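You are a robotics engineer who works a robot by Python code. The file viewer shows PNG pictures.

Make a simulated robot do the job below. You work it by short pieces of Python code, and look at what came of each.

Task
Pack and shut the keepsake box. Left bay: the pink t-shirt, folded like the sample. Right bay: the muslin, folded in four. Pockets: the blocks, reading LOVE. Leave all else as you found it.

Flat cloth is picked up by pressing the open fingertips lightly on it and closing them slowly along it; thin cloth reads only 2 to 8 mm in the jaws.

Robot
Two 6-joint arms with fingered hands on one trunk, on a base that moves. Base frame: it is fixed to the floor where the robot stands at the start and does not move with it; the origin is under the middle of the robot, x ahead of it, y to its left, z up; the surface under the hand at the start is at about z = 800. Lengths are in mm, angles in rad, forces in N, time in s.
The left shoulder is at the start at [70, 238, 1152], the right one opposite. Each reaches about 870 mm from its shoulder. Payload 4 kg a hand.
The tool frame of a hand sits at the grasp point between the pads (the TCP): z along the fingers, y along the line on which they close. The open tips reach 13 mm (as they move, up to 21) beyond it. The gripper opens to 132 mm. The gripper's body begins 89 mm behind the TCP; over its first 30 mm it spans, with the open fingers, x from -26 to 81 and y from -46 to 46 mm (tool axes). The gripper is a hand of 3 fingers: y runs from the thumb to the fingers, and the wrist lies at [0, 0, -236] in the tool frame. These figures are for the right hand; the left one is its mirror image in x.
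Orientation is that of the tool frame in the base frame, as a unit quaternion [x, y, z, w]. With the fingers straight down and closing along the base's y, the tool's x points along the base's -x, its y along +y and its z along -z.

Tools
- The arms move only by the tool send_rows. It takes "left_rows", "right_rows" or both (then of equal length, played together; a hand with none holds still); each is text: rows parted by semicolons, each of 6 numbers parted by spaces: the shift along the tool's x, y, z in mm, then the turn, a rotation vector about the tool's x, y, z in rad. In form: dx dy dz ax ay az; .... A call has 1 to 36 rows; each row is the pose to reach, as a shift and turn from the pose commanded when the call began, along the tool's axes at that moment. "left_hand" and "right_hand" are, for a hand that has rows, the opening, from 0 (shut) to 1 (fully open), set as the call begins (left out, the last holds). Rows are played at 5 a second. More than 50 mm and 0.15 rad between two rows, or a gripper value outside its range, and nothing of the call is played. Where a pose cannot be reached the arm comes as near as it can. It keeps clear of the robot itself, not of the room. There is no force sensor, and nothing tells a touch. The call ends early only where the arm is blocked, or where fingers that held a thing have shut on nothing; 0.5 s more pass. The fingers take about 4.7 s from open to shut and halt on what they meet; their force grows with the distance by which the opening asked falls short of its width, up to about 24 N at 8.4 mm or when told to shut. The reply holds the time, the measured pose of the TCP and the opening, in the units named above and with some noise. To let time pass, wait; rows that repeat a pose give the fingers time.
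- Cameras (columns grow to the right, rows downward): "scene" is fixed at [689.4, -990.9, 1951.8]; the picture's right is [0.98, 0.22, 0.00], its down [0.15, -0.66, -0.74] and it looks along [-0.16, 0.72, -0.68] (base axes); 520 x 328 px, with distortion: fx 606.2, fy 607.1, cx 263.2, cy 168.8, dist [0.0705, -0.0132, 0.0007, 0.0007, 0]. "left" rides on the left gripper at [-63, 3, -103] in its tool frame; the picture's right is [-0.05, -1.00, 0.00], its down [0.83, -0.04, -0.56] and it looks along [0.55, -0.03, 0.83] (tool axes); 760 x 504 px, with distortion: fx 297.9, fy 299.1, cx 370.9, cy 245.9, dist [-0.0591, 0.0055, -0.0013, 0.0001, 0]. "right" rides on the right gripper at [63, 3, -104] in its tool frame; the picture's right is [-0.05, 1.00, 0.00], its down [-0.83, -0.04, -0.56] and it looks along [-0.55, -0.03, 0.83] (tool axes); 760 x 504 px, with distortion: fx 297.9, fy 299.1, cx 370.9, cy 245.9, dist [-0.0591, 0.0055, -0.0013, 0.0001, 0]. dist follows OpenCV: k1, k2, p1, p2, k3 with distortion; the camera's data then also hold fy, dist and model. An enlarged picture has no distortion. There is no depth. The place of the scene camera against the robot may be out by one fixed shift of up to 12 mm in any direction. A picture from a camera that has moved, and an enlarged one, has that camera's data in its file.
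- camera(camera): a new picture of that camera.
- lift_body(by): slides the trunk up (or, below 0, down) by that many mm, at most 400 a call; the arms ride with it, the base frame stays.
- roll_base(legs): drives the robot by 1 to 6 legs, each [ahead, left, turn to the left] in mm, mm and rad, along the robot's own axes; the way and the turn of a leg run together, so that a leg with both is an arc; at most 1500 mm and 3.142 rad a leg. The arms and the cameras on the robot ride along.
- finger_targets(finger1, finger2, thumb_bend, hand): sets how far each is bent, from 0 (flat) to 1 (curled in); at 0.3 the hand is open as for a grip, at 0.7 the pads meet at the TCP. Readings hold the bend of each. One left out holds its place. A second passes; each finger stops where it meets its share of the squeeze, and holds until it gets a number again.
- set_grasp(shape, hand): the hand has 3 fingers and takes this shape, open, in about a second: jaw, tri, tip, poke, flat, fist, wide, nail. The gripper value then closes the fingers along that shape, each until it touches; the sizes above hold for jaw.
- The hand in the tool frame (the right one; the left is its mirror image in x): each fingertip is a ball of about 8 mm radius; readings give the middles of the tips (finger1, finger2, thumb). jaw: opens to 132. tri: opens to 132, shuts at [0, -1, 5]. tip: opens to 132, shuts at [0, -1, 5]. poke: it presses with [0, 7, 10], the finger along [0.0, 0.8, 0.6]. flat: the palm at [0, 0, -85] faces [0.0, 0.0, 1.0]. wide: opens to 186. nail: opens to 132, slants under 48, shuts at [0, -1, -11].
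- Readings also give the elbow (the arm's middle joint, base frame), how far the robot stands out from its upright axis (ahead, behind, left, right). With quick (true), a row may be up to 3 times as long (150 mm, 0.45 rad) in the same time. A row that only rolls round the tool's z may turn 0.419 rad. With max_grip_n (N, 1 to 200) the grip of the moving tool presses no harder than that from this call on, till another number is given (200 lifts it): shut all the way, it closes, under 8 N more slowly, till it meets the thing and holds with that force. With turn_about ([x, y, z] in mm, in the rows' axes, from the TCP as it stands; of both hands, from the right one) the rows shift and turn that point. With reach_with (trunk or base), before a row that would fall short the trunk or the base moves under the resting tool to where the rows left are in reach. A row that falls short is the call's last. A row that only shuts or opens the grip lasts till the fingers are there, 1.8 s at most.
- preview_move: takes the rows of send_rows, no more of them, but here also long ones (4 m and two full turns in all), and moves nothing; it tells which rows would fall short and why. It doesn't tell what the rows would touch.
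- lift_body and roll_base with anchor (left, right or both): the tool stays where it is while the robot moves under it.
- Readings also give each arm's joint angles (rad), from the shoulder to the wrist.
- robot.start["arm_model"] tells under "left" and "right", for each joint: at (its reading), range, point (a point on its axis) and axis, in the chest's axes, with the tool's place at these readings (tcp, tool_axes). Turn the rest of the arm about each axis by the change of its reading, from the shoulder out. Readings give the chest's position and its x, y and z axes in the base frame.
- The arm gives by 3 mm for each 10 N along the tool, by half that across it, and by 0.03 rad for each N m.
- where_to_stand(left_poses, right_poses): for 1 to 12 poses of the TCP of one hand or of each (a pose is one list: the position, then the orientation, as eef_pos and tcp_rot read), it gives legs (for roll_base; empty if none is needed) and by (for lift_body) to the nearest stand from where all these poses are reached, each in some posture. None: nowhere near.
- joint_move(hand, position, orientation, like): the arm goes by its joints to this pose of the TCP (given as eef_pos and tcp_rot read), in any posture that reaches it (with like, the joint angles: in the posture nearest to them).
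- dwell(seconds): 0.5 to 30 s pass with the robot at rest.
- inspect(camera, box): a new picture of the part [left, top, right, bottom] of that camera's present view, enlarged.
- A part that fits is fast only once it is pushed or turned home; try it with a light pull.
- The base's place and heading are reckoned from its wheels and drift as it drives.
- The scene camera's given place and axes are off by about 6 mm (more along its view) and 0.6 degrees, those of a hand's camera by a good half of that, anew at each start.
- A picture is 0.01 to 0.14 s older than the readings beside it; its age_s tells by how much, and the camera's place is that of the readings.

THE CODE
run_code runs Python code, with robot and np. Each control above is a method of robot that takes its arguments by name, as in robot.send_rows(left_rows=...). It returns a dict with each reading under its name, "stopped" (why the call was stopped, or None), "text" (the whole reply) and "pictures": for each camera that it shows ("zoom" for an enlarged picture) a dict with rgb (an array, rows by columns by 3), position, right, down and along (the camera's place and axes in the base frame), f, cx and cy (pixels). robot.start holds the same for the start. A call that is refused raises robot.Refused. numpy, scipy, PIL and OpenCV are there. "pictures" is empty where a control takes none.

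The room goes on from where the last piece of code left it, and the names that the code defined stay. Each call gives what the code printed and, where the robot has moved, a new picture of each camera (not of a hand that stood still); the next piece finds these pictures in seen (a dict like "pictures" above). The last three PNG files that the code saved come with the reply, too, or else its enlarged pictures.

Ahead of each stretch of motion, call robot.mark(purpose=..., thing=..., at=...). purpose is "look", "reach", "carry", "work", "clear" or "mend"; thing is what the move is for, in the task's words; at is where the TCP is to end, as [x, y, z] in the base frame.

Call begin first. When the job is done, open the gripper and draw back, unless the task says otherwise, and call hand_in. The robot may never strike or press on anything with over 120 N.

Request:
begin()

```text
The code runs in /workdir/runs/start0.
clock: 0.0
left_eef_pos: [314.6, 326.2, 1136.7]
left_tcp_rot: [0.0, 1.0, 0.001, 0.001]
left_grip_width: 131.8
left_shape: jaw
left_bend: [0.3, 0.3, 0.3]
left_fingertips: [[-12.5, 74.3, 5.4], [11.8, 74.0, 4.9], [0.3, -75.1, 3.3]]
left_joint angles: [0.332, 2.543, 0.0, 2.206, -0.576, 1.368, -1.222]
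left_elbow: [12.0, 418.0, 1412.0]
right_eef_pos: [383.7, -478.9, 1138.2]
right_tcp_rot: [0.0, 1.0, 0.0, 0.0]
right_grip_width: 131.8
right_shape: jaw
right_bend: [0.3, 0.3, 0.3]
right_fingertips: [[11.4, 73.4, 5.0], [-12.0, 73.7, 5.1], [0.4, -74.4, 4.5]]
right_joint angles: [0.173, 2.176, 0.0, 1.752, -0.948, 1.635, 1.721]
right_elbow: [68.0, -501.0, 1337.0]
trunk travel left (down, up): [-598.0, 342.0]
robot x, y, heading: [2.5, -0.4, 0.001]
stands out: [430.0, 240.0, 490.0, 570.0]
chest position: [1.3, -0.5, 1151.8]
chest axes: [[1.0, 0.0, -0.0012], [0.0, 1.0, 0.0004], [0.0012, -0.0004, 1.0]]
at 0 s; pictures: scene, right, left
```

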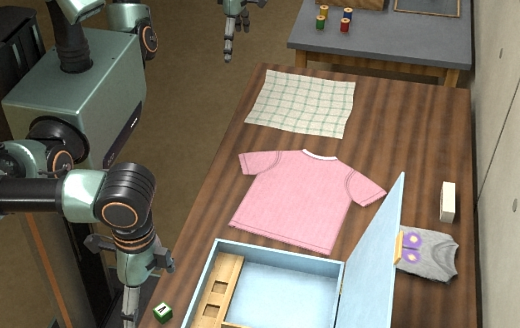

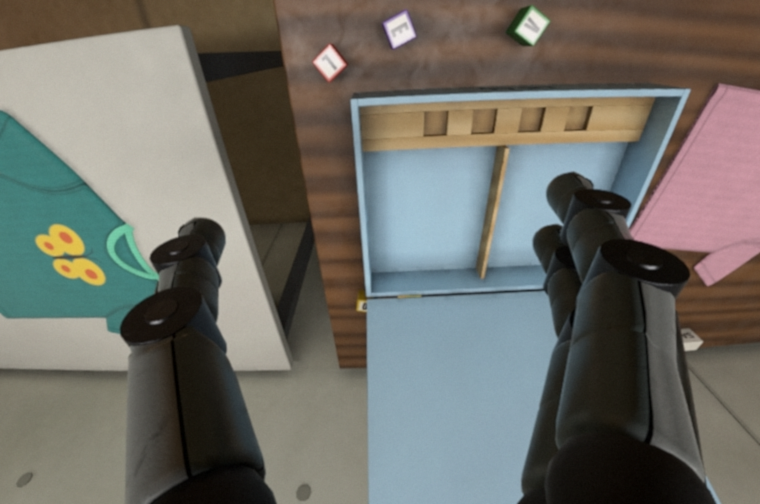

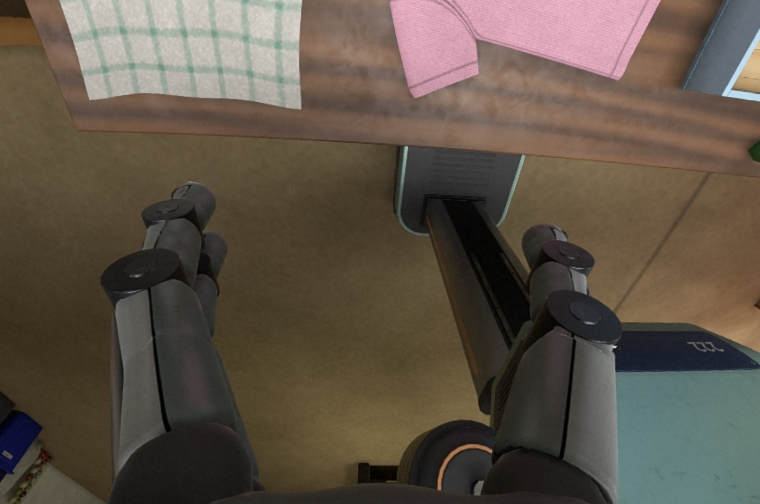

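```python
import json
for k,v in robot.start.items():
    if k not in ('pictures',): print(k, v if k!='text' else '')
for k,p in robot.start['pictures'].items():
    print(k,{a:(b if a!='rgb' else b.shape) for a,b in p.items()})
r=robot.inspect(camera='scene',box=[130,40,480,328])
print(r['text'])
print({a:(b if a!='rgb' else b.shape) for a,b in r['pictures']['zoom'].items()})
```

```text
stopped None
text 
clock 0.0
left_eef_pos [314.6, 326.2, 1136.7]
left_tcp_rot [0.0, 1.0, 0.001, 0.001]
left_grip_width 131.8
left_shape jaw
left_bend [0.3, 0.3, 0.3]
left_fingertips [[-12.5, 74.3, 5.4], [11.8, 74.0, 4.9], [0.3, -75.1, 3.3]]
left_joint angles [0.332, 2.543, 0.0, 2.206, -0.576, 1.368, -1.222]
left_elbow [12.0, 418.0, 1412.0]
right_eef_pos [383.7, -478.9, 1138.2]
right_tcp_rot [0.0, 1.0, 0.0, 0.0]
right_grip_width 131.8
right_shape jaw
right_bend [0.3, 0.3, 0.3]
right_fingertips [[11.4, 73.4, 5.0], [-12.0, 73.7, 5.1], [0.4, -74.4, 4.5]]
right_joint angles [0.173, 2.176, 0.0, 1.752, -0.948, 1.635, 1.721]
right_elbow [68.0, -501.0, 1337.0]
trunk travel left (down, up) [-598.0, 342.0]
robot x, y, heading [2.5, -0.4, 0.001]
stands out [430.0, 240.0, 490.0, 570.0]
chest position [1.3, -0.5, 1151.8]
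chest axes [[1.0, 0.0, -0.0012], [0.0, 1.0, 0.0004], [0.0012, -0.0004, 1.0]]
arm_model {'left': {'at': [0.33249, 2.54242, 0.0, 2.20557, -0.57666, 1.36747, -1.22208], 'range': [[-1.15192, 2.96706], [-0.40143, 2.56563], [0.0, 0.0], [0.03491, 2.51327], [-2.86234, 2.86234], [-2.00713, 2.00713], [-3.00197, 3.00197]], 'point': [[68.6, 168.4, 0.4], [68.6, 238.2, 0.4], [42.6, 292.4, 75.4], [10.2, 419.1, 260.2], [113.4, 398.9, 264.8], [311.0, 327.1, 222.1], [311.2, 327.2, 167.1]], 'axis': [[0.0, -1.0, 0.0004], [0.9448, 0.0001, 0.3275], [0.0, 0.0, 0.0], [0.1847, 0.8255, -0.5332], [-0.9212, 0.3345, 0.1988], [0.3416, 0.9399, 0.0014], [-0.0035, -0.0002, 1.0]], 'slides': [False, False, False, False, False, False, False], 'tcp': [311.9, 327.2, -14.2], 'tool_axes': [[-1.0, -0.0001, -0.0035], [-0.0001, 1.0, 0.0002], [0.0035, 0.0002, -1.0]]}, 'right': {'at': [0.17209, 2.17625, 0.0, 1.75283, -0.94754, 1.63607, 1.72089], 'range': [[-1.15192, 2.96706], [-0.40143, 2.56563], [0.0, 0.0], [0.03491, 2.51327], [-2.86234, 2.86234], [-2.00713, 2.00713], [-3.00197, 3.00197]], 'point': [[68.6, -167.4, 0.6], [68.6, -237.2, 0.6], [59.2, -316.2, 54.6], [66.6, -500.7, 185.6], [168.7, -509.8, 209.9], [380.3, -477.9, 224.5], [380.4, -477.9, 169.5]], 'axis': [[0.0, -1.0, 0.0004], [-0.985, -0.0001, -0.1725], [0.0, 0.0, 0.0], [-0.1418, 0.5694, 0.8097], [0.9865, 0.149, 0.068], [-0.1493, 0.9888, -0.0007], [0.0029, -0.0003, -1.0]], 'slides': [False, False, False, False, False, False, False], 'tcp': [381.0, -477.9, -11.9], 'tool_axes': [[-1.0, 0.0003, -0.0029], [0.0003, 1.0, -0.0003], [0.0029, -0.0003, -1.0]]}}
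scene {'position': array([ 689.4, -990.9, 1951.8]), 'right': array([0.9752, 0.2213, 0.    ]), 'down': array([ 0.1497, -0.6596, -0.7366]), 'along': array([-0.163 ,  0.7183, -0.6764]), 'f': 606.2, 'cx': 263.2, 'cy': 168.8, 'fy': 607.1, 'dist': array([ 0.0705, -0.0132,  0.0007,  0.0007,  0.    ]), 'model': 'radial', 'age_s': 0.03, 'rgb': (328, 520, 3)}
right {'position': array([ 319.5, -475.7, 1242.3]), 'right': array([5.190e-02, 9.986e-01, 4.000e-04]), 'down': array([ 0.8304, -0.0434,  0.5555]), 'along': array([ 0.5547, -0.0286, -0.8315]), 'f': 297.9, 'cx': 370.9, 'cy': 245.9, 'fy': 299.1, 'dist': array([-0.0591,  0.0055, -0.0013,  0.0001,  0.    ]), 'model': 'radial', 'age_s': 0.035, 'rgb': (504, 760, 3)}
left {'position': array([ 377. ,  328.8, 1241.1]), 'right': array([ 0.0524, -0.9986, -0.001 ]), 'down': array([-0.8311, -0.0441,  0.5544]), 'along': array([-0.5537, -0.0283, -0.8323]), 'f': 297.9, 'cx': 370.9, 'cy': 245.9, 'fy': 299.1, 'dist': array([-0.0591,  0.0055, -0.0013,  0.0001,  0.    ]), 'model': 'radial', 'age_s': 0.037, 'rgb': (504, 760, 3)}
1.14 times; it has an f, cx and cy of its own
{'position': array([ 689.4, -990.9, 1951.8]), 'right': array([0.9752, 0.2213, 0.    ]), 'down': array([ 0.1497, -0.6596, -0.7366]), 'along': array([-0.163 ,  0.7183, -0.6764]), 'f': 693.3, 'cx': 213.0, 'cy': 146.5, 'age_s': 0.03, 'rgb': (327, 520, 3)}
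at 0 s; pictures: 002_zoom.png
```

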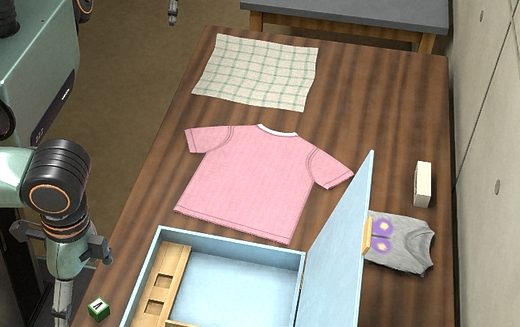

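```python
from PIL import Image
import cv2
def save(p,name,s=1):
    im=Image.fromarray(p['rgb'] if isinstance(p,dict) else p)
    if s!=1: im=im.resize((int(im.width*s),int(im.height*s)),Image.LANCZOS)
    im.save(name)
Z={}
Z['sample']=robot.inspect(camera='scene',box=[370,200,490,290])['pictures']['zoom']
Z['shirt']=robot.inspect(camera='scene',box=[215,135,405,265])['pictures']['zoom']
Z['muslin']=robot.inspect(camera='scene',box=[230,55,370,150])['pictures']['zoom']
save(Z['sample'],'a.png',2);save(Z['shirt'],'b.png',2);save(Z['muslin'],'c.png',2)
for k in Z: print(k,{a:(b if a!='rgb' else b.shape) for a,b in Z[k].items()})
```

```text
sample {'position': array([ 689.4, -990.9, 1951.8]), 'right': array([0.9752, 0.2213, 0.    ]), 'down': array([ 0.1497, -0.6596, -0.7366]), 'along': array([-0.163 ,  0.7183, -0.6764]), 'f': 2217.2, 'cx': -344.9, 'cy': -112.8, 'age_s': 0.03, 'rgb': (327, 520, 3)}
shirt {'position': array([ 689.4, -990.9, 1951.8]), 'right': array([0.9752, 0.2213, 0.    ]), 'down': array([ 0.1497, -0.6596, -0.7366]), 'along': array([-0.163 ,  0.7183, -0.6764]), 'f': 1532.5, 'cx': 142.3, 'cy': 85.1, 'age_s': 0.03, 'rgb': (327, 520, 3)}
muslin {'position': array([ 689.4, -990.9, 1951.8]), 'right': array([0.9752, 0.2213, 0.    ]), 'down': array([ 0.1497, -0.6596, -0.7366]), 'along': array([-0.163 ,  0.7183, -0.6764]), 'f': 2096.9, 'cx': 133.0, 'cy': 392.1, 'age_s': 0.03, 'rgb': (327, 520, 3)}
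at 0 s; pictures: a.png, b.png, c.png
```

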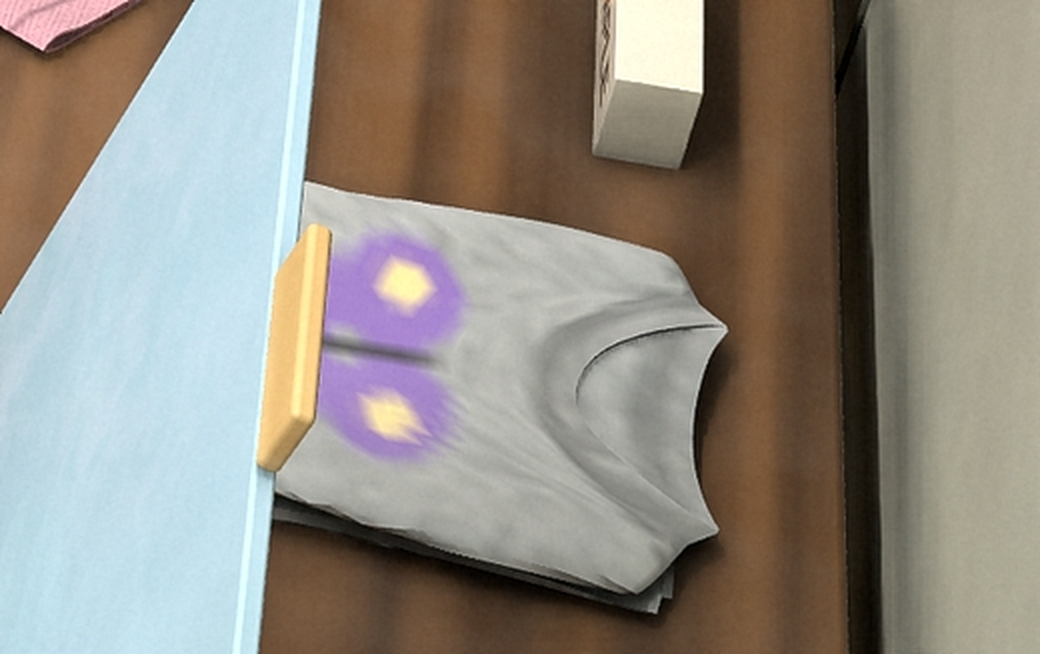

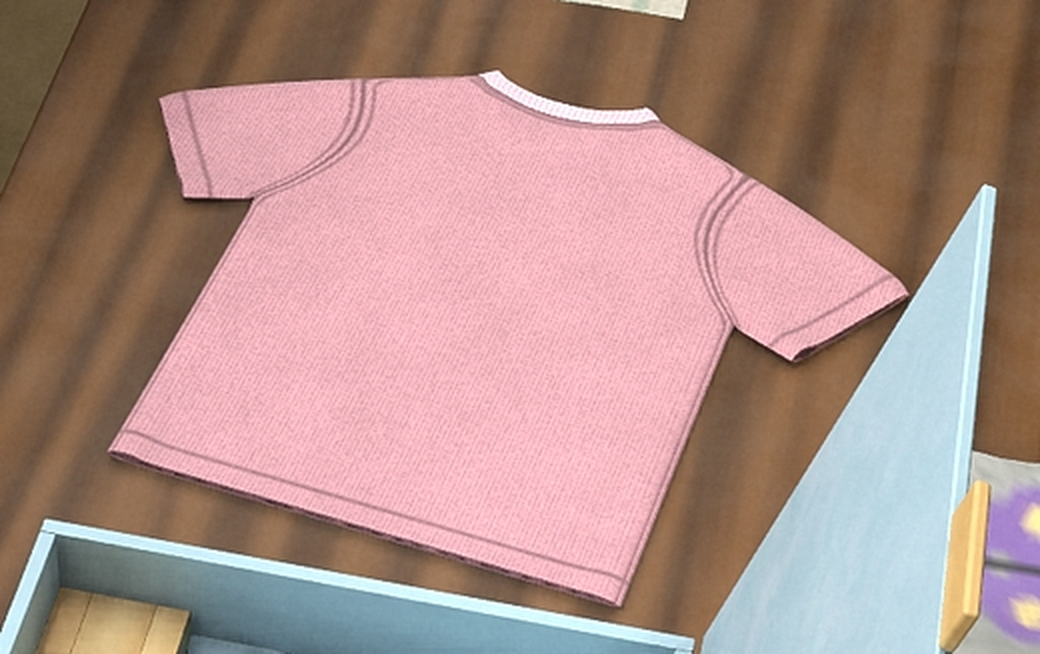

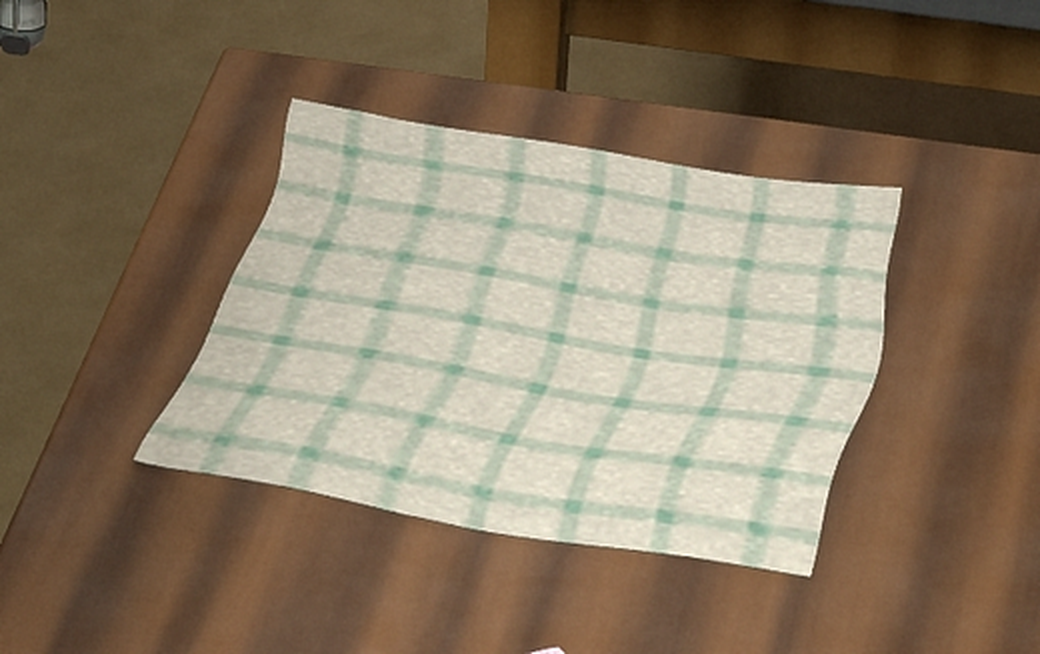

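```python
Z['blocks']=robot.inspect(camera='right',box=[290,0,570,150])['pictures']['zoom']
Z['box']=robot.inspect(camera='right',box=[330,60,720,340])['pictures']['zoom']
Z['rr']=robot.inspect(camera='right',box=[600,200,760,400])['pictures']['zoom']
save(Z['blocks'],'a.png',1.5);save(Z['box'],'b.png',1.5);save(Z['rr'],'c.png',1)
```

```text
at 0 s; pictures: a.png, b.png, c.png
```

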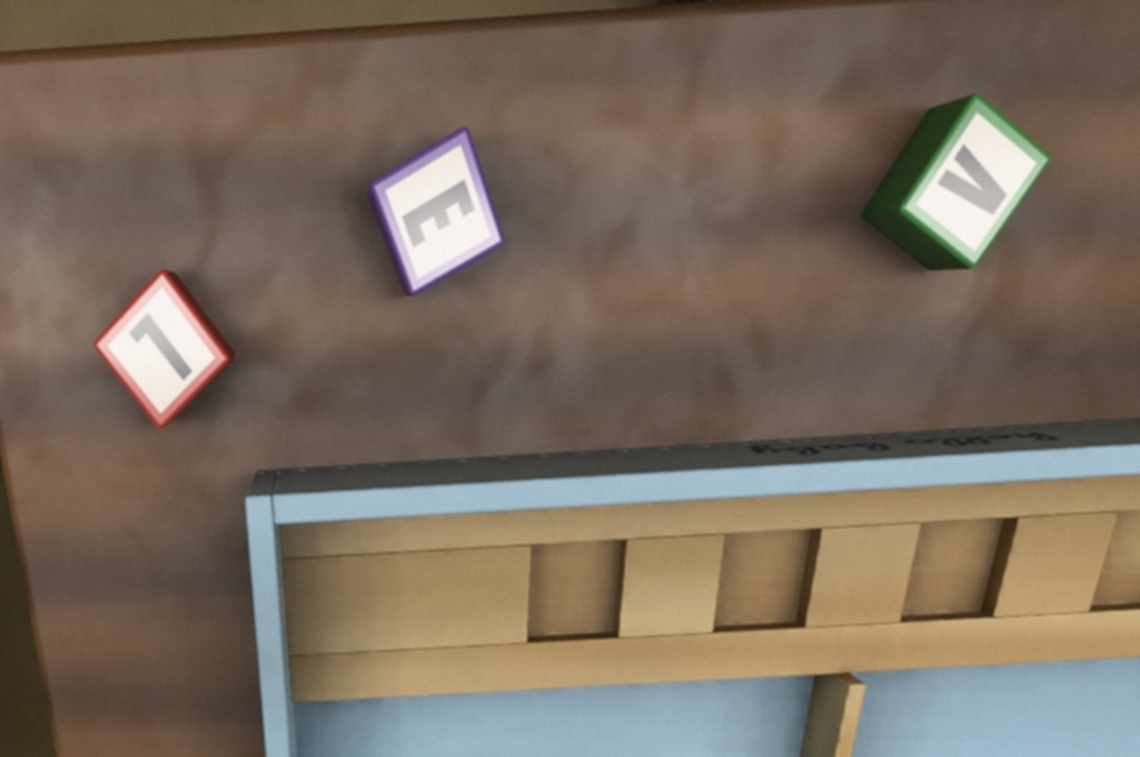

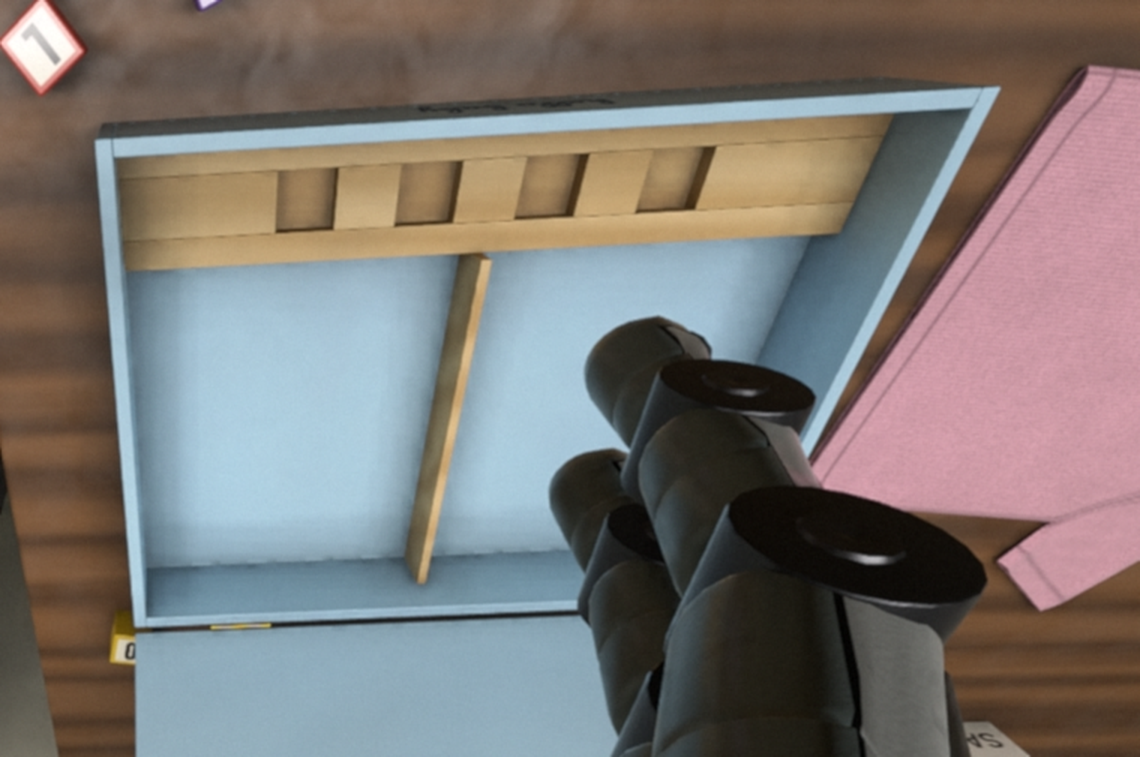

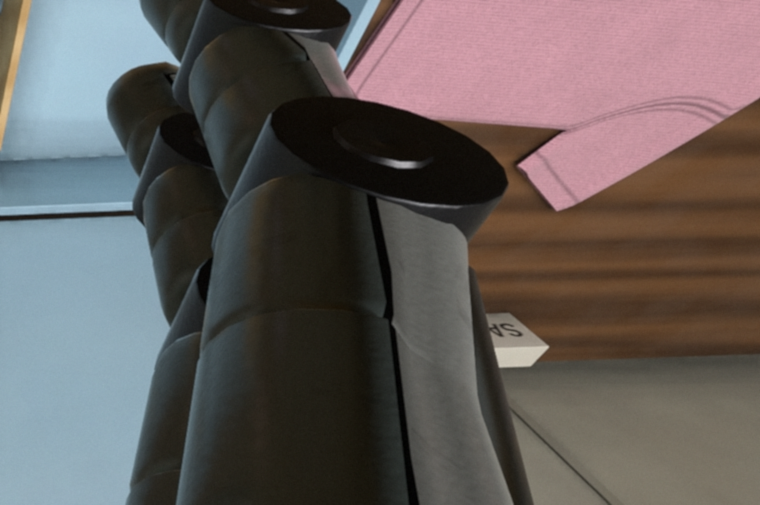

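```python
from scipy.spatial.transform import Rotation as Rot
def K(p): return np.array([[p['f'],0,p['cx']],[0,p.get('fy',p['f']),p['cy']],[0,0,1.]])
def Rm(p):
    M=np.array([p['right'],p['down'],p['along']],float)
    u,s,vt=np.linalg.svd(M); return u@vt
def ray(p,uv):
    uv=np.array(uv,float).reshape(-1,1,2)
    d=p.get('dist',None)
    n=cv2.undistortPointsIter(uv,K(p),np.zeros(5) if d is None else np.array(d,float),None,None,(3,50,1e-9)).reshape(-1,2)
    v=np.c_[n,np.ones(len(n))]@Rm(p)
    return v/np.linalg.norm(v,axis=1,keepdims=True)
def bp(p,uv,z=800):
    v=ray(p,uv); o=np.array(p['position'],float)
    t=(z-o[2])/v[:,2]
    out=o+v*t[:,None]
    return out[0] if np.array(uv).ndim==1 else out
def proj(p,X):
    X0=np.array(X,float); X=X0.reshape(-1,3)
    c=(X-np.array(p['position']))@Rm(p).T
    x=c[:,0]/c[:,2]; y=c[:,1]/c[:,2]
    d=p.get('dist',None)
    if d is not None:
        r2=x*x+y*y; k=1+d[0]*r2+d[1]*r2**2+d[4]*r2**3
        x,y=x*k+2*d[2]*x*y+d[3]*(r2+2*x*x), y*k+d[2]*(r2+2*y*y)+2*d[3]*x*y
    u=np.c_[p['f']*x+p['cx'],p.get('fy',p['f'])*y+p['cy']]
    u[c[:,2]<=1]=-1e4
    return u[0] if X0.ndim==1 else u
def tri(obs):
    A=np.zeros((3,3));b=np.zeros(3)
    for p,uv in obs:
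        v=ray(p,uv)[0];M=np.eye(3)-np.outer(v,v);A+=M;b+=M@np.array(p['position'])
    X=np.linalg.solve(A,b)
    return X,[float(np.linalg.norm(np.cross(X-p['position'],ray(p,uv)[0]))) for p,uv in obs]
def ortho(p,x0,x1,y0,y1,z=800,s=1.0,grid=50,name=None,pts=None):
    # image up = +x, image left = +y
    H=int((x1-x0)*s);W=int((y1-y0)*s)
    xs=x1-(np.arange(H)+.5)/s; ys=y1-(np.arange(W)+.5)/s
    XX,YY=np.meshgrid(xs,ys,indexing='ij')
    u=proj(p,np.c_[XX.ravel(),YY.ravel(),np.full(XX.size,z)]).reshape(H,W,2).astype(np.float32)
    im=cv2.remap(np.ascontiguousarray(p['rgb']),u[...,0],u[...,1],cv2.INTER_CUBIC)
    if grid:
        ov=im.copy()
        for x in range(int(np.ceil(x0/grid)*grid),int(x1)+1,grid):
            r=int((x1-x)*s); cv2.line(ov,(0,r),(W,r),(255,255,0),1)
        for y in range(int(np.ceil(y0/grid)*grid),int(y1)+1,grid):
            c=int((y1-y)*s); cv2.line(ov,(c,0),(c,H),(255,255,0),1)
        im=cv2.addWeighted(im,.72,ov,.28,0)
        for x in range(int(np.ceil(x0/grid)*grid),int(x1)+1,grid):
            cv2.putText(im,str(x),(2,int((x1-x)*s)-2),0,.38,(255,255,255),1)
        for y in range(int(np.ceil(y0/grid)*grid),int(y1)+1,grid):
            cv2.putText(im,str(y),(int((y1-y)*s)+2,11),0,.38,(255,255,255),1)
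    if pts is not None:
        for q in pts: cv2.circle(im,(int((y1-q[1])*s),int((x1-q[0])*s)),3,(255,0,0),-1)
    if name: Image.fromarray(im).save(name)
    return im
S0=robot.start['pictures']
ortho(S0['scene'],200,1050,-650,700,800,1.0,name='a.png');
ortho(S0['right'],150,1050,-1000,100,800,1.0,name='b.png');
ortho(S0['left'],150,600,-400,700,800,1.0,name='c.png');
```

```text
at 0 s; pictures: a.png, b.png, c.png
```

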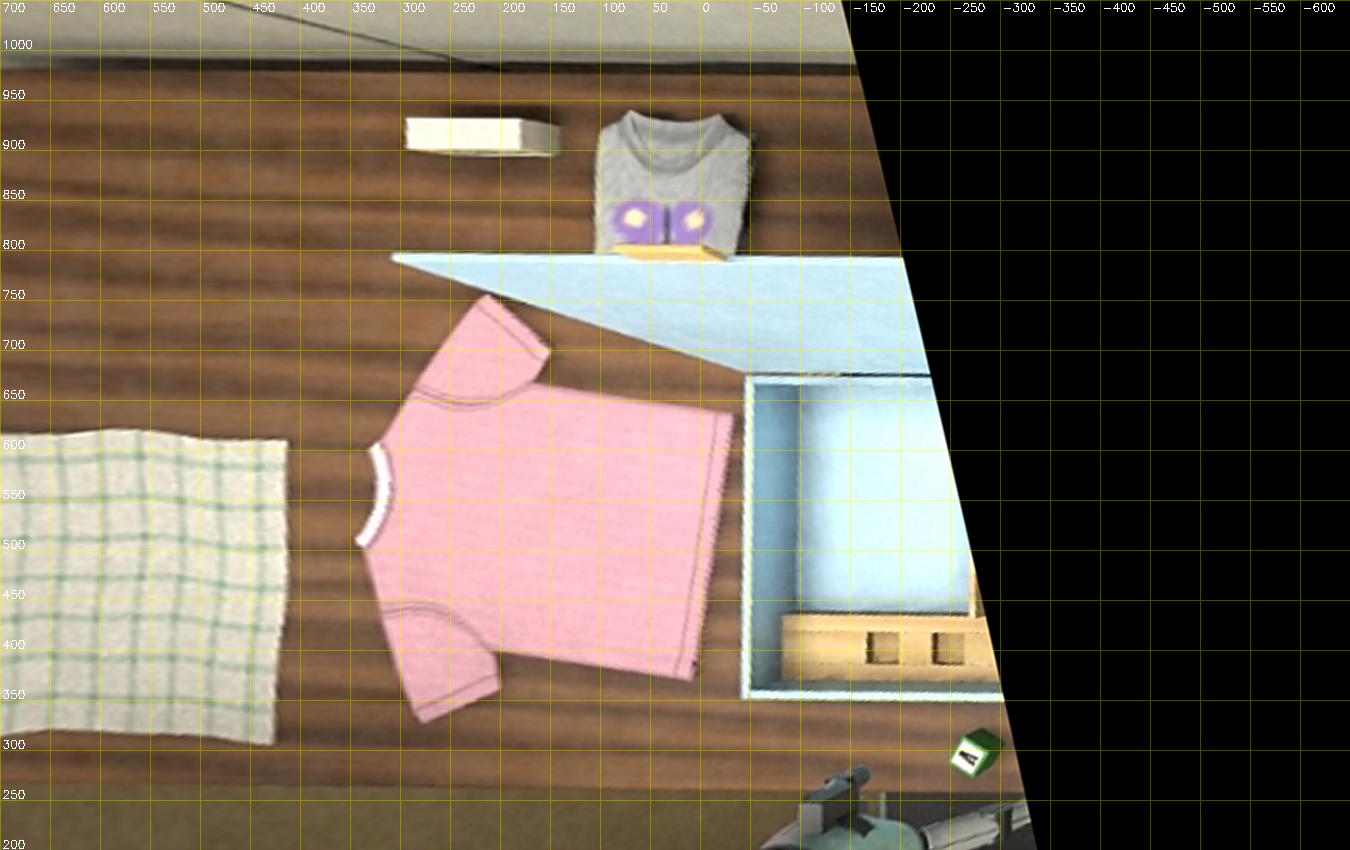

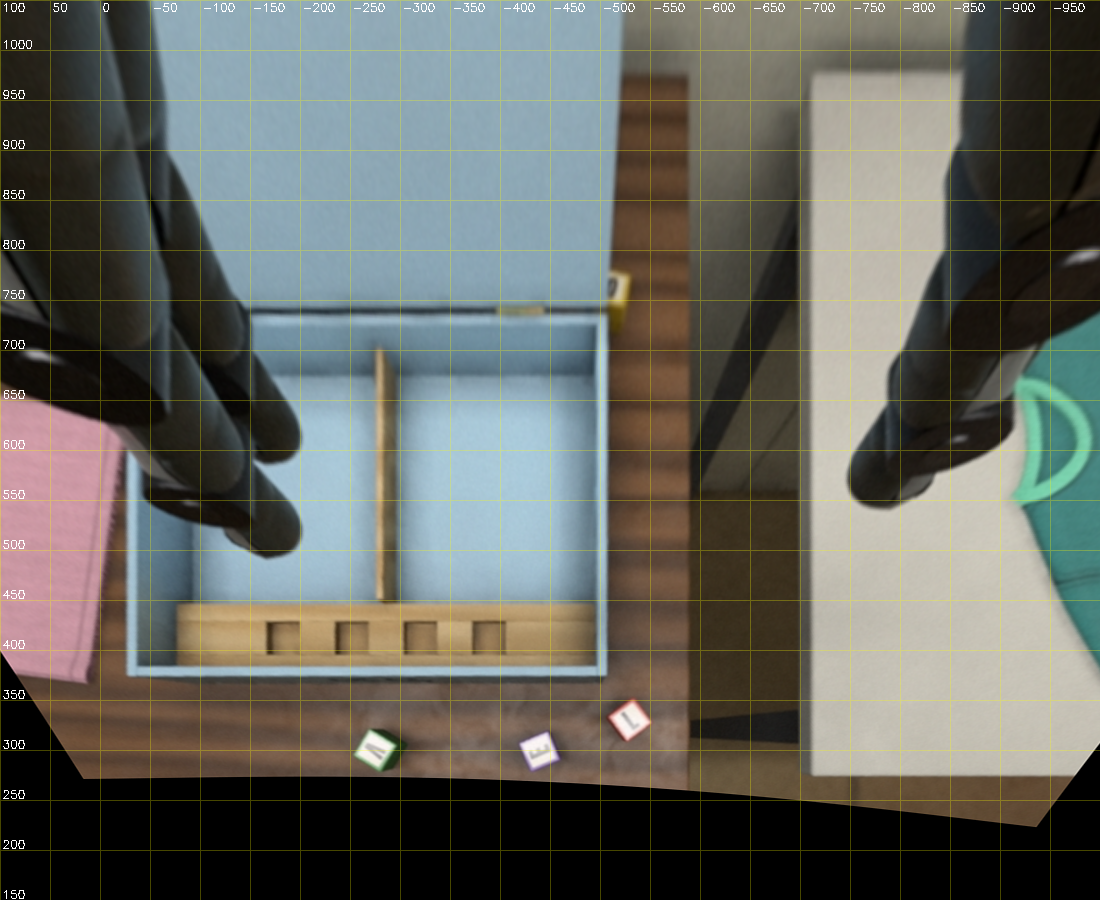

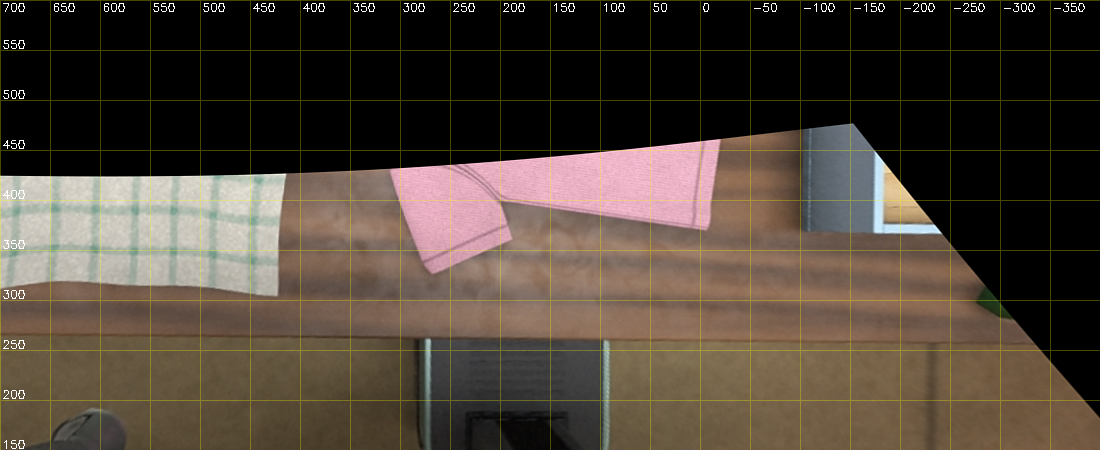

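```python
def zoom(cam,box,name=None,s=1):
    p=robot.inspect(camera=cam,box=list(box))['pictures']['zoom']
    if name: save(p,name,s)
    return p
Z['s1']=zoom('scene',[140,200,290,328],'a.png',2)
Z['r1']=zoom('right',[620,50,760,150],'b.png',1.3)
Z['l1']=zoom('left',[560,0,760,180],'c.png',1.3)
for k in ['s1','r1','l1']: print(Z[k]['rgb'].shape)
```

```text
(327, 520, 3)
(505, 760, 3)
(505, 760, 3)
at 0 s; pictures: a.png, b.png, c.png
```

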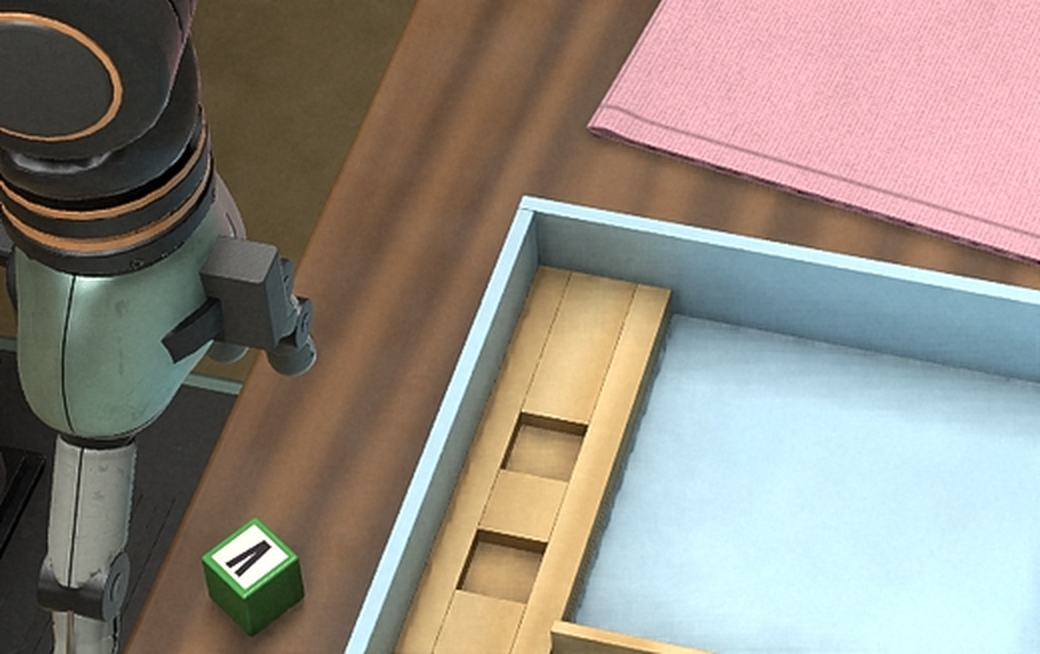

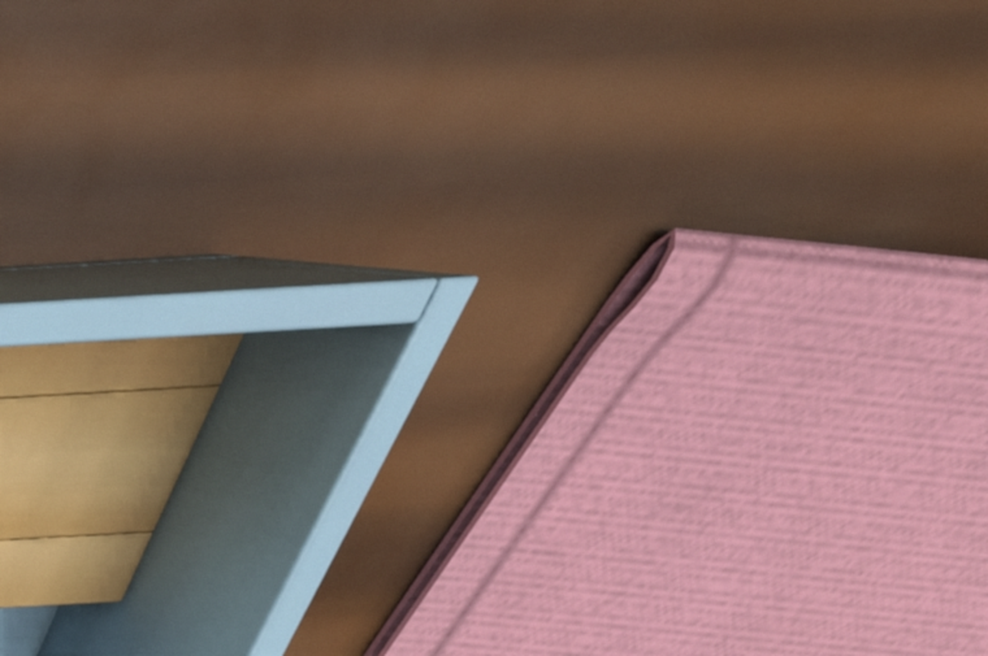

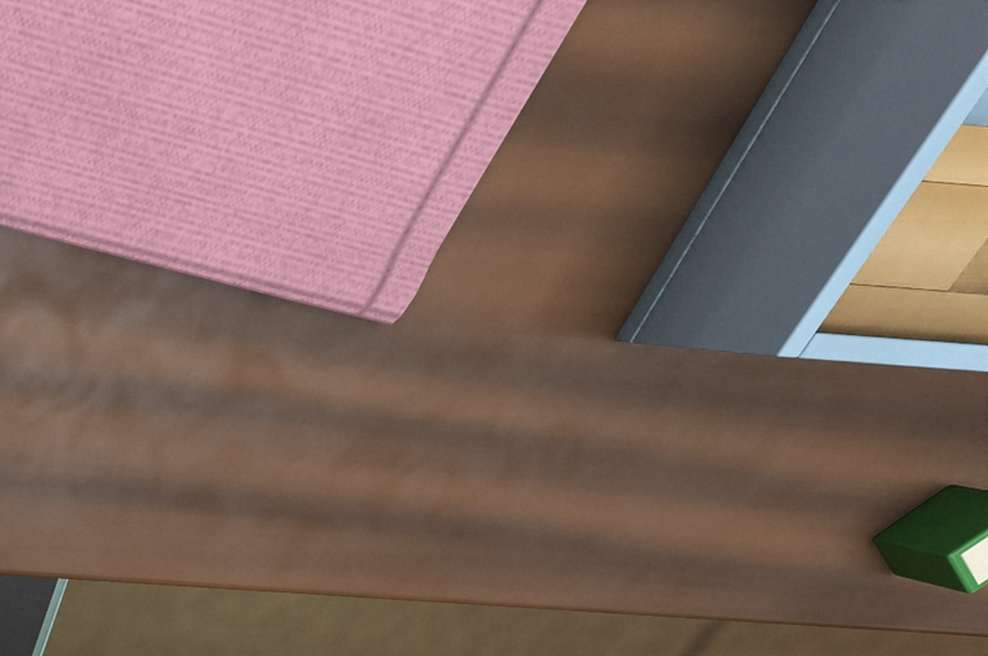

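```python
def P(u,v,s): return ((u+.5)/s-.5,(v+.5)/s-.5)
s1,r1,l1=Z['s1'],Z['r1'],Z['l1']
print('hem',tri([(s1,P(587,128,2)),(r1,P(674,229,1.3)),(l1,P(394,322,1.3))]), tri([(r1,P(674,229,1.3)),(l1,P(394,322,1.3))]))
print('boxtop',tri([(s1,P(523,196,2)),(r1,P(477,276,1.3)),(l1,P(778,356,1.3))]), tri([(r1,P(477,276,1.3)),(l1,P(778,356,1.3))]))
print('boxbot',tri([(r1,P(235,255,1.3)),(l1,P(616,340,1.3))]))
bl=Z['blocks'];bx=Z['box']
for a,b in [((255,519),(975,96)),((298,558),(1048,160)),((246,594),(973,266)),((203,556),(899,211))]:
    pass
vs=[(255,519),(298,558),(246,594),(203,556)]
vr=[(1048,160),(973,266),(899,211),(975,96)]
for a,b in zip(vs,vr): print('V',tri([(s1,P(*a,2)),(bl,P(*b,1.5))]))
print('rail corner',tri([(s1,P(670,290,2)),(r1,P(122,601,1.3))]))
print('pocket',tri([(s1,P(521,411,2)),(bx,P(715,146,1.5))]),tri([(s1,P(588,423,2)),(bx,P(695,209,1.5))]))
print('divider',tri([(s1,P(553,622,2)),(bx,P(492,260,1.5))]))
```

```text
hem (array([3.69780882e+02, 6.70151772e-01, 8.09288874e+02]), [3.6881370117980676, 4.066466708472929, 0.9185177528018644]) (array([368.06703382,   1.0304956 , 810.856888  ]), [2.148746413388643, 2.1487464133886496])
boxtop (array([368.66868069, -96.98065589, 867.45915422]), [3.3148030397851236, 2.7209562481242675, 0.9962610390671638]) (array([367.08832927, -96.81427361, 868.58431318]), [1.0421959779848304, 1.0421959779848766])
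boxbot (array([367.48693661, -94.62675647, 808.78886166]), [1.2707752960329914, 1.2707752960330696])
V (array([ 296.91894482, -264.35018433,  822.77400874]), [0.6342069367877752, 0.6342069367877086])
V (array([ 321.37527225, -279.01710388,  822.27132957]), [0.7840136034010664, 0.7840136034009372])
V (array([ 307.58757672, -306.16275379,  829.06734115]), [1.8647779860170972, 1.8647779860170075])
V (array([ 282.15096443, -289.61709669,  825.41047151]), [1.477853031224633, 1.4778530312247828])
rail corner (array([440.29004286, -98.23550886, 821.80238611]), [1.8558936055495303, 1.8558936055495194])
pocket (array([ 392.32194969, -180.50478476,  819.69916242]), [0.1312578753796011, 0.1312578753795574]) (array([ 423.44232932, -180.58681357,  820.67653964]), [0.4211035704477664, 0.4211035704478396])
divider (array([ 440.11454404, -293.64679993,  837.82624071]), [0.6877710151191675, 0.6877710151190559])
at 0 s; pictures: none, as the robot has not moved
```

```python
from scipy.optimize import least_squares
AM=robot.start['arm_model']
def fk(h,q,full=False):
    m=AM[h]; R=np.eye(3); t=np.zeros(3); pts=[]
    for i in range(7):
        a=np.array(m['axis'][i],float); p=np.array(m['point'][i],float)
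        pts.append(R@p+t)
        if np.linalg.norm(a)<.5: continue
        Ri=Rot.from_rotvec(a/np.linalg.norm(a)*(q[i]-m['at'][i])).as_matrix()
        t=t+R@(p-Ri@p); R=R@Ri
    T=np.array(m['tool_axes'],float).T
    u,s,vt=np.linalg.svd(T);T=u@vt
    out=(R@np.array(m['tcp'])+t, R@T)
    return out+(pts,) if full else out
IDX=[0,1,3,4,5,6]
def ik(h,p,R,chest,q0,hd=0.):
    Rb=Rot.from_euler('z',hd).as_matrix()
    pl=Rb.T@(np.array(p,float)-np.array(chest,float)); Rl=Rb.T@R
    rg=np.array(AM[h]['range'])[IDX]
    def f(x):
        q=np.zeros(7);q[IDX]=x
        a,b=fk(h,q)
        return np.r_[a-pl,200*Rot.from_matrix(b@Rl.T).as_rotvec()]
    x0=np.clip(np.array(q0)[IDX],rg[:,0]+1e-3,rg[:,1]-1e-3)
    s=least_squares(f,x0,bounds=(rg[:,0],rg[:,1]),max_nfev=60)
    q=np.zeros(7);q[IDX]=s.x
    return q,float(np.linalg.norm(s.fun))
R0=np.diag([-1.,1,-1])
def ori(yaw=0,tilt=0,tdir=0):
    # yaw (deg) about base z from the default; then fingers lean by tilt (deg) so they point toward heading tdir (deg)
    R=Rot.from_euler('z',yaw,degrees=True).as_matrix()@R0
    d=np.array([np.cos(np.radians(tdir)),np.sin(np.radians(tdir)),0])
    ax=np.cross([0,0,-1],d)
    return Rot.from_rotvec(ax*np.radians(tilt)).as_matrix()@R
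qL0=np.array(robot.start['left_joint angles']);qR0=np.array(robot.start['right_joint angles'])
np.set_printoptions(precision=2,suppress=True,linewidth=160)
for h,q0 in (('left',qL0),('right',qR0)):
    _,_,pts=fk(h,q0,True); print(h,np.linalg.norm(pts[3]-pts[1]),np.linalg.norm(pts[5]-pts[3]))
for ch in ([0,0,1152],[60,130,1152],[100,130,1152]):
  print(ch)
  for h,q0,pl in (('left',qL0,[(350,235,815),(490,215,815),(725,185,815),(470,300,815),(620,280,815),(440,10,830)]),('right',qR0,[(385,15,815),(625,-20,815),(620,280,815),(470,300,815)])):
    for p in pl:
        q,e=ik(h,p,ori(0),ch,q0); print(h,p,q,round(e,1),fk(h,q,True)[2][3]+ch)
Z['samp2']=zoom('scene',[390,220,470,290],'a.png',2)
Z['O']=zoom('right',[330,270,410,330],'b.png',1)
```

```text
left 321.9183281517224 316.85367348631644
right 321.9646719750476 316.92387196192294
[0, 0, 1152]
left (350, 235, 815) [-0.69  2.57  0.    2.42 -1.79  0.28 -0.16] 42.1 [ 263.24  412.88 1340.12]
left (490, 215, 815) [-0.76  2.57  0.    2.1  -0.39  0.15 -1.62] 99.0 [ 275.2   412.87 1326.88]
left (725, 185, 815) [-0.93  2.57  0.    1.66 -2.22 -0.41  0.21] 226.6 [ 302.46  412.86 1288.2 ]
left (470, 300, 815) [-0.77  2.57  0.    2.01 -0.8   0.34 -1.24] 44.4 [ 277.18  412.87 1324.5 ]
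left (620, 280, 815) [-0.9   2.57  0.    1.69  0.17  0.35 -2.22] 121.4 [ 297.24  412.86 1296.81]
left (440, 10, 830) [-0.73  2.57  0.    2.43 -1.19 -0.26 -0.8 ] 211.8 [ 269.41  412.88 1333.5 ]
right (385, 15, 815) [-0.8   2.57  0.    2.51 -1.   -0.33  2.11] 215.9 [ 281.37 -411.71 1319.72]
right (625, -20, 815) [-0.82  2.57  0.    2.07 -1.71 -0.38  2.85] 276.6 [ 285.37 -411.71 1314.51]
right (620, 280, 815) [-0.78  2.57  0.    2.33  1.69  0.61 -0.57] 499.8 [ 279.02 -411.71 1322.68]
right (470, 300, 815) [-0.83  2.57  0.    2.51  1.79  0.61 -0.73] 465.9 [ 286.61 -411.71 1312.83]
[60, 130, 1152]
left (350, 235, 815) [-0.78  2.57  0.    2.51 -2.86  0.06  0.9 ] 117.4 [ 337.91  542.87 1323.61]
left (490, 215, 815) [-0.75  2.57  0.    2.38 -1.   -0.14 -0.99] 159.2 [ 332.81  542.88 1329.67]
left (725, 185, 815) [-0.85  2.57  0.    1.96 -1.83 -0.39 -0.18] 273.0 [ 349.4   542.87 1308.53]
left (470, 300, 815) [-0.72  2.57  0.    2.34 -1.92  0.08 -0.06] 98.6 [ 327.61  542.88 1335.48]
left (620, 280, 815) [-0.8   2.57  0.    2.04 -2.27 -0.19  0.26] 165.3 [ 342.14  542.87 1318.31]
left (440, 10, 830) [-0.65  2.57  0.    2.5   1.18  0.31 -3.  ] 299.8 [ 314.86  542.88 1348.43]
right (385, 15, 815) [-0.69  2.57  0.    2.5  -1.8   0.06  3.  ] 114.2 [ 322.36 -281.7  1341.45]
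right (625, -20, 815) [-0.81  2.57  0.    2.06 -1.89 -0.17  3.  ] 167.3 [ 343.66 -281.71 1316.77]
right (620, 280, 815) [-0.79  2.57  0.    2.33  1.72  0.51 -0.6 ] 373.5 [ 340.94 -281.71 1320.27]
right (470, 300, 815) [-0.85  2.57  0.    2.51  1.86  0.51 -0.79] 342.2 [ 350.23 -281.71 1307.77]
[100, 130, 1152]
left (350, 235, 815) [-0.84  2.57  0.    2.51  0.11 -0.05 -2.08] 119.3 [ 388.65  542.87 1309.58]
left (490, 215, 815) [-0.74  2.57  0.    2.46 -0.57 -0.16 -1.41] 147.7 [ 372.07  542.88 1330.51]
left (725, 185, 815) [-0.83  2.57  0.    2.03 -1.79 -0.35 -0.21] 254.0 [ 386.23  542.87 1312.92]
left (470, 300, 815) [-0.71  2.57  0.    2.44 -2.26  0.15  0.3 ] 87.2 [ 365.84  542.88 1337.38]
left (620, 280, 815) [-0.77  2.57  0.    2.12 -2.33 -0.13  0.32] 149.0 [ 377.74  542.87 1323.82]
left (440, 10, 830) [-0.69  2.57  0.    2.51  1.16  0.32 -3.  ] 292.5 [ 362.92  542.88 1340.44]
right (385, 15, 815) [-0.75  2.57  0.    2.51 -1.8   0.06  3.  ] 110.5 [ 372.68 -281.71 1330.24]
right (625, -20, 815) [-0.78  2.57  0.    2.13 -1.88 -0.12  3.  ] 150.6 [ 379.23 -281.71 1322.42]
right (620, 280, 815) [-0.79  2.57  0.    2.39 -1.37 -0.5   2.47] 359.2 [ 381.23 -281.71 1319.9 ]
right (470, 300, 815) [-0.9   2.57  0.    2.51  1.8   0.52 -0.75] 333.9 [ 397.49 -281.72 1296.85]
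at 0 s; pictures: a.png, b.png
```

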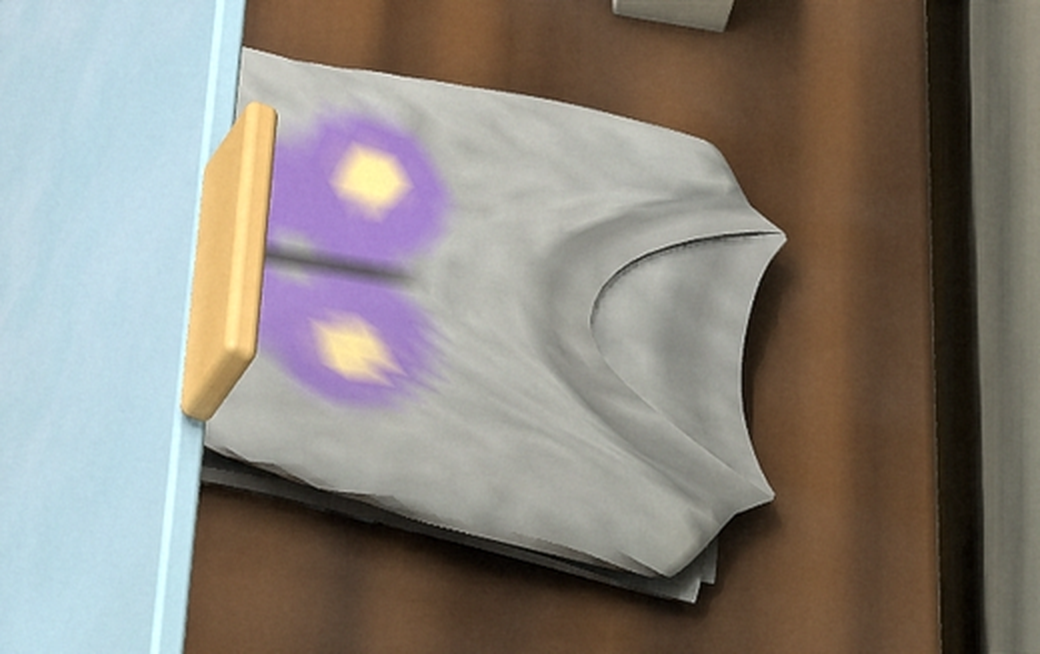

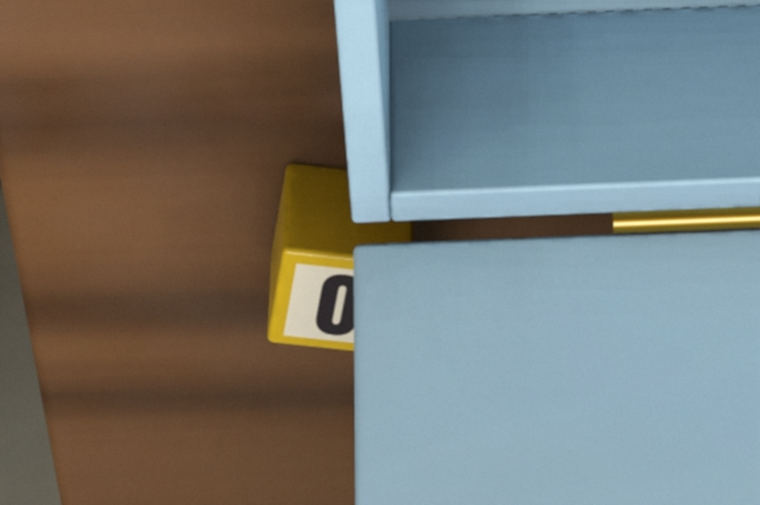

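```python
import time
def ikm(h,p,R,chest,hd=0.,seeds=None,tol=1.5):
    out=[]
    if seeds is None:
        seeds=[[a,b,0,c,d,e,f] for a,b,c in ((0.3,0.1,1.3),(0.2,2.2,1.7)) for d,e in ((0,1.4),(0,-1.4),(2.,1.4),(-2.,1.4),(2.,-1.4),(-2.,-1.4)) for f in (-1.6,1.6)]
    for s in seeds:
        q,e=ik(h,p,R,chest,s,hd)
        if e<tol and not any(np.abs(q-o).max()<.05 for o in out): out.append(q)
    return out
t=time.time()
for h,p in (('left',(480,230,815)),('right',(480,-230,815))):
    for q in ikm(h,p,ori(0),[0,0,1350]): print(h,q,fk(h,q,True)[2][3]+[0,0,1350])
print(time.time()-t)
for h in ('left','right'):
    for q in ([0,0,0,0,0,0,0],[0,0,0,1.57,0,0,0]):
        a,b,pts=fk(h,q,True);print(h,q,a,b.T.round(2).tolist(),[x.round() .tolist() for x in pts])
```

```text
left [ 0.2  -0.02  0.    1.49 -0.02 -1.69  1.57] [ 163.17  231.23 1042.76]
right [ 0.2  -0.02  0.    1.49 -0.02 -1.69 -1.57] [ 163.07 -231.18 1042.86]
1.0071606636047363
left [0, 0, 0, 0, 0, 0, 0] [  69.62  237.74 -871.87] [[0.0, 1.0, -0.0], [1.0, -0.0, 0.0], [0.0, -0.0, -1.0]] [[69.0, 168.0, 0.0], [69.0, 238.0, 0.0], [69.0, 238.0, -96.0], [99.0, 238.0, -320.0], [69.0, 238.0, -421.0], [69.0, 238.0, -636.0], [69.0, 238.0, -691.0]]
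left [0, 0, 0, 1.57, 0, 0, 0] [ 650.67  237.94 -349.82] [[0.0, 1.0, -0.0], [-0.0, 0.0, 1.0], [1.0, -0.0, 0.0]] [[69.0, 168.0, 0.0], [69.0, 238.0, 0.0], [69.0, 238.0, -96.0], [99.0, 238.0, -320.0], [200.0, 238.0, -350.0], [414.0, 238.0, -350.0], [469.0, 238.0, -350.0]]
right [0, 0, 0, 0, 0, 0, 0] [  69.9  -237.6  -871.88] [[-0.0, 1.0, -0.0], [1.0, 0.0, 0.0], [0.0, -0.0, -1.0]] [[69.0, -167.0, 1.0], [69.0, -237.0, 1.0], [69.0, -237.0, -96.0], [99.0, -237.0, -320.0], [69.0, -237.0, -421.0], [69.0, -237.0, -635.0], [70.0, -237.0, -690.0]]
right [0, 0, 0, 1.57, 0, 0, 0] [ 650.85 -237.37 -349.39] [[-0.0, 1.0, -0.0], [-0.0, 0.0, 1.0], [1.0, 0.0, 0.0]] [[69.0, -167.0, 1.0], [69.0, -237.0, 1.0], [69.0, -237.0, -96.0], [99.0, -237.0, -320.0], [200.0, -237.0, -350.0], [414.0, -237.0, -350.0], [469.0, -237.0, -350.0]]
at 0 s; pictures: none, as the robot has not moved
```

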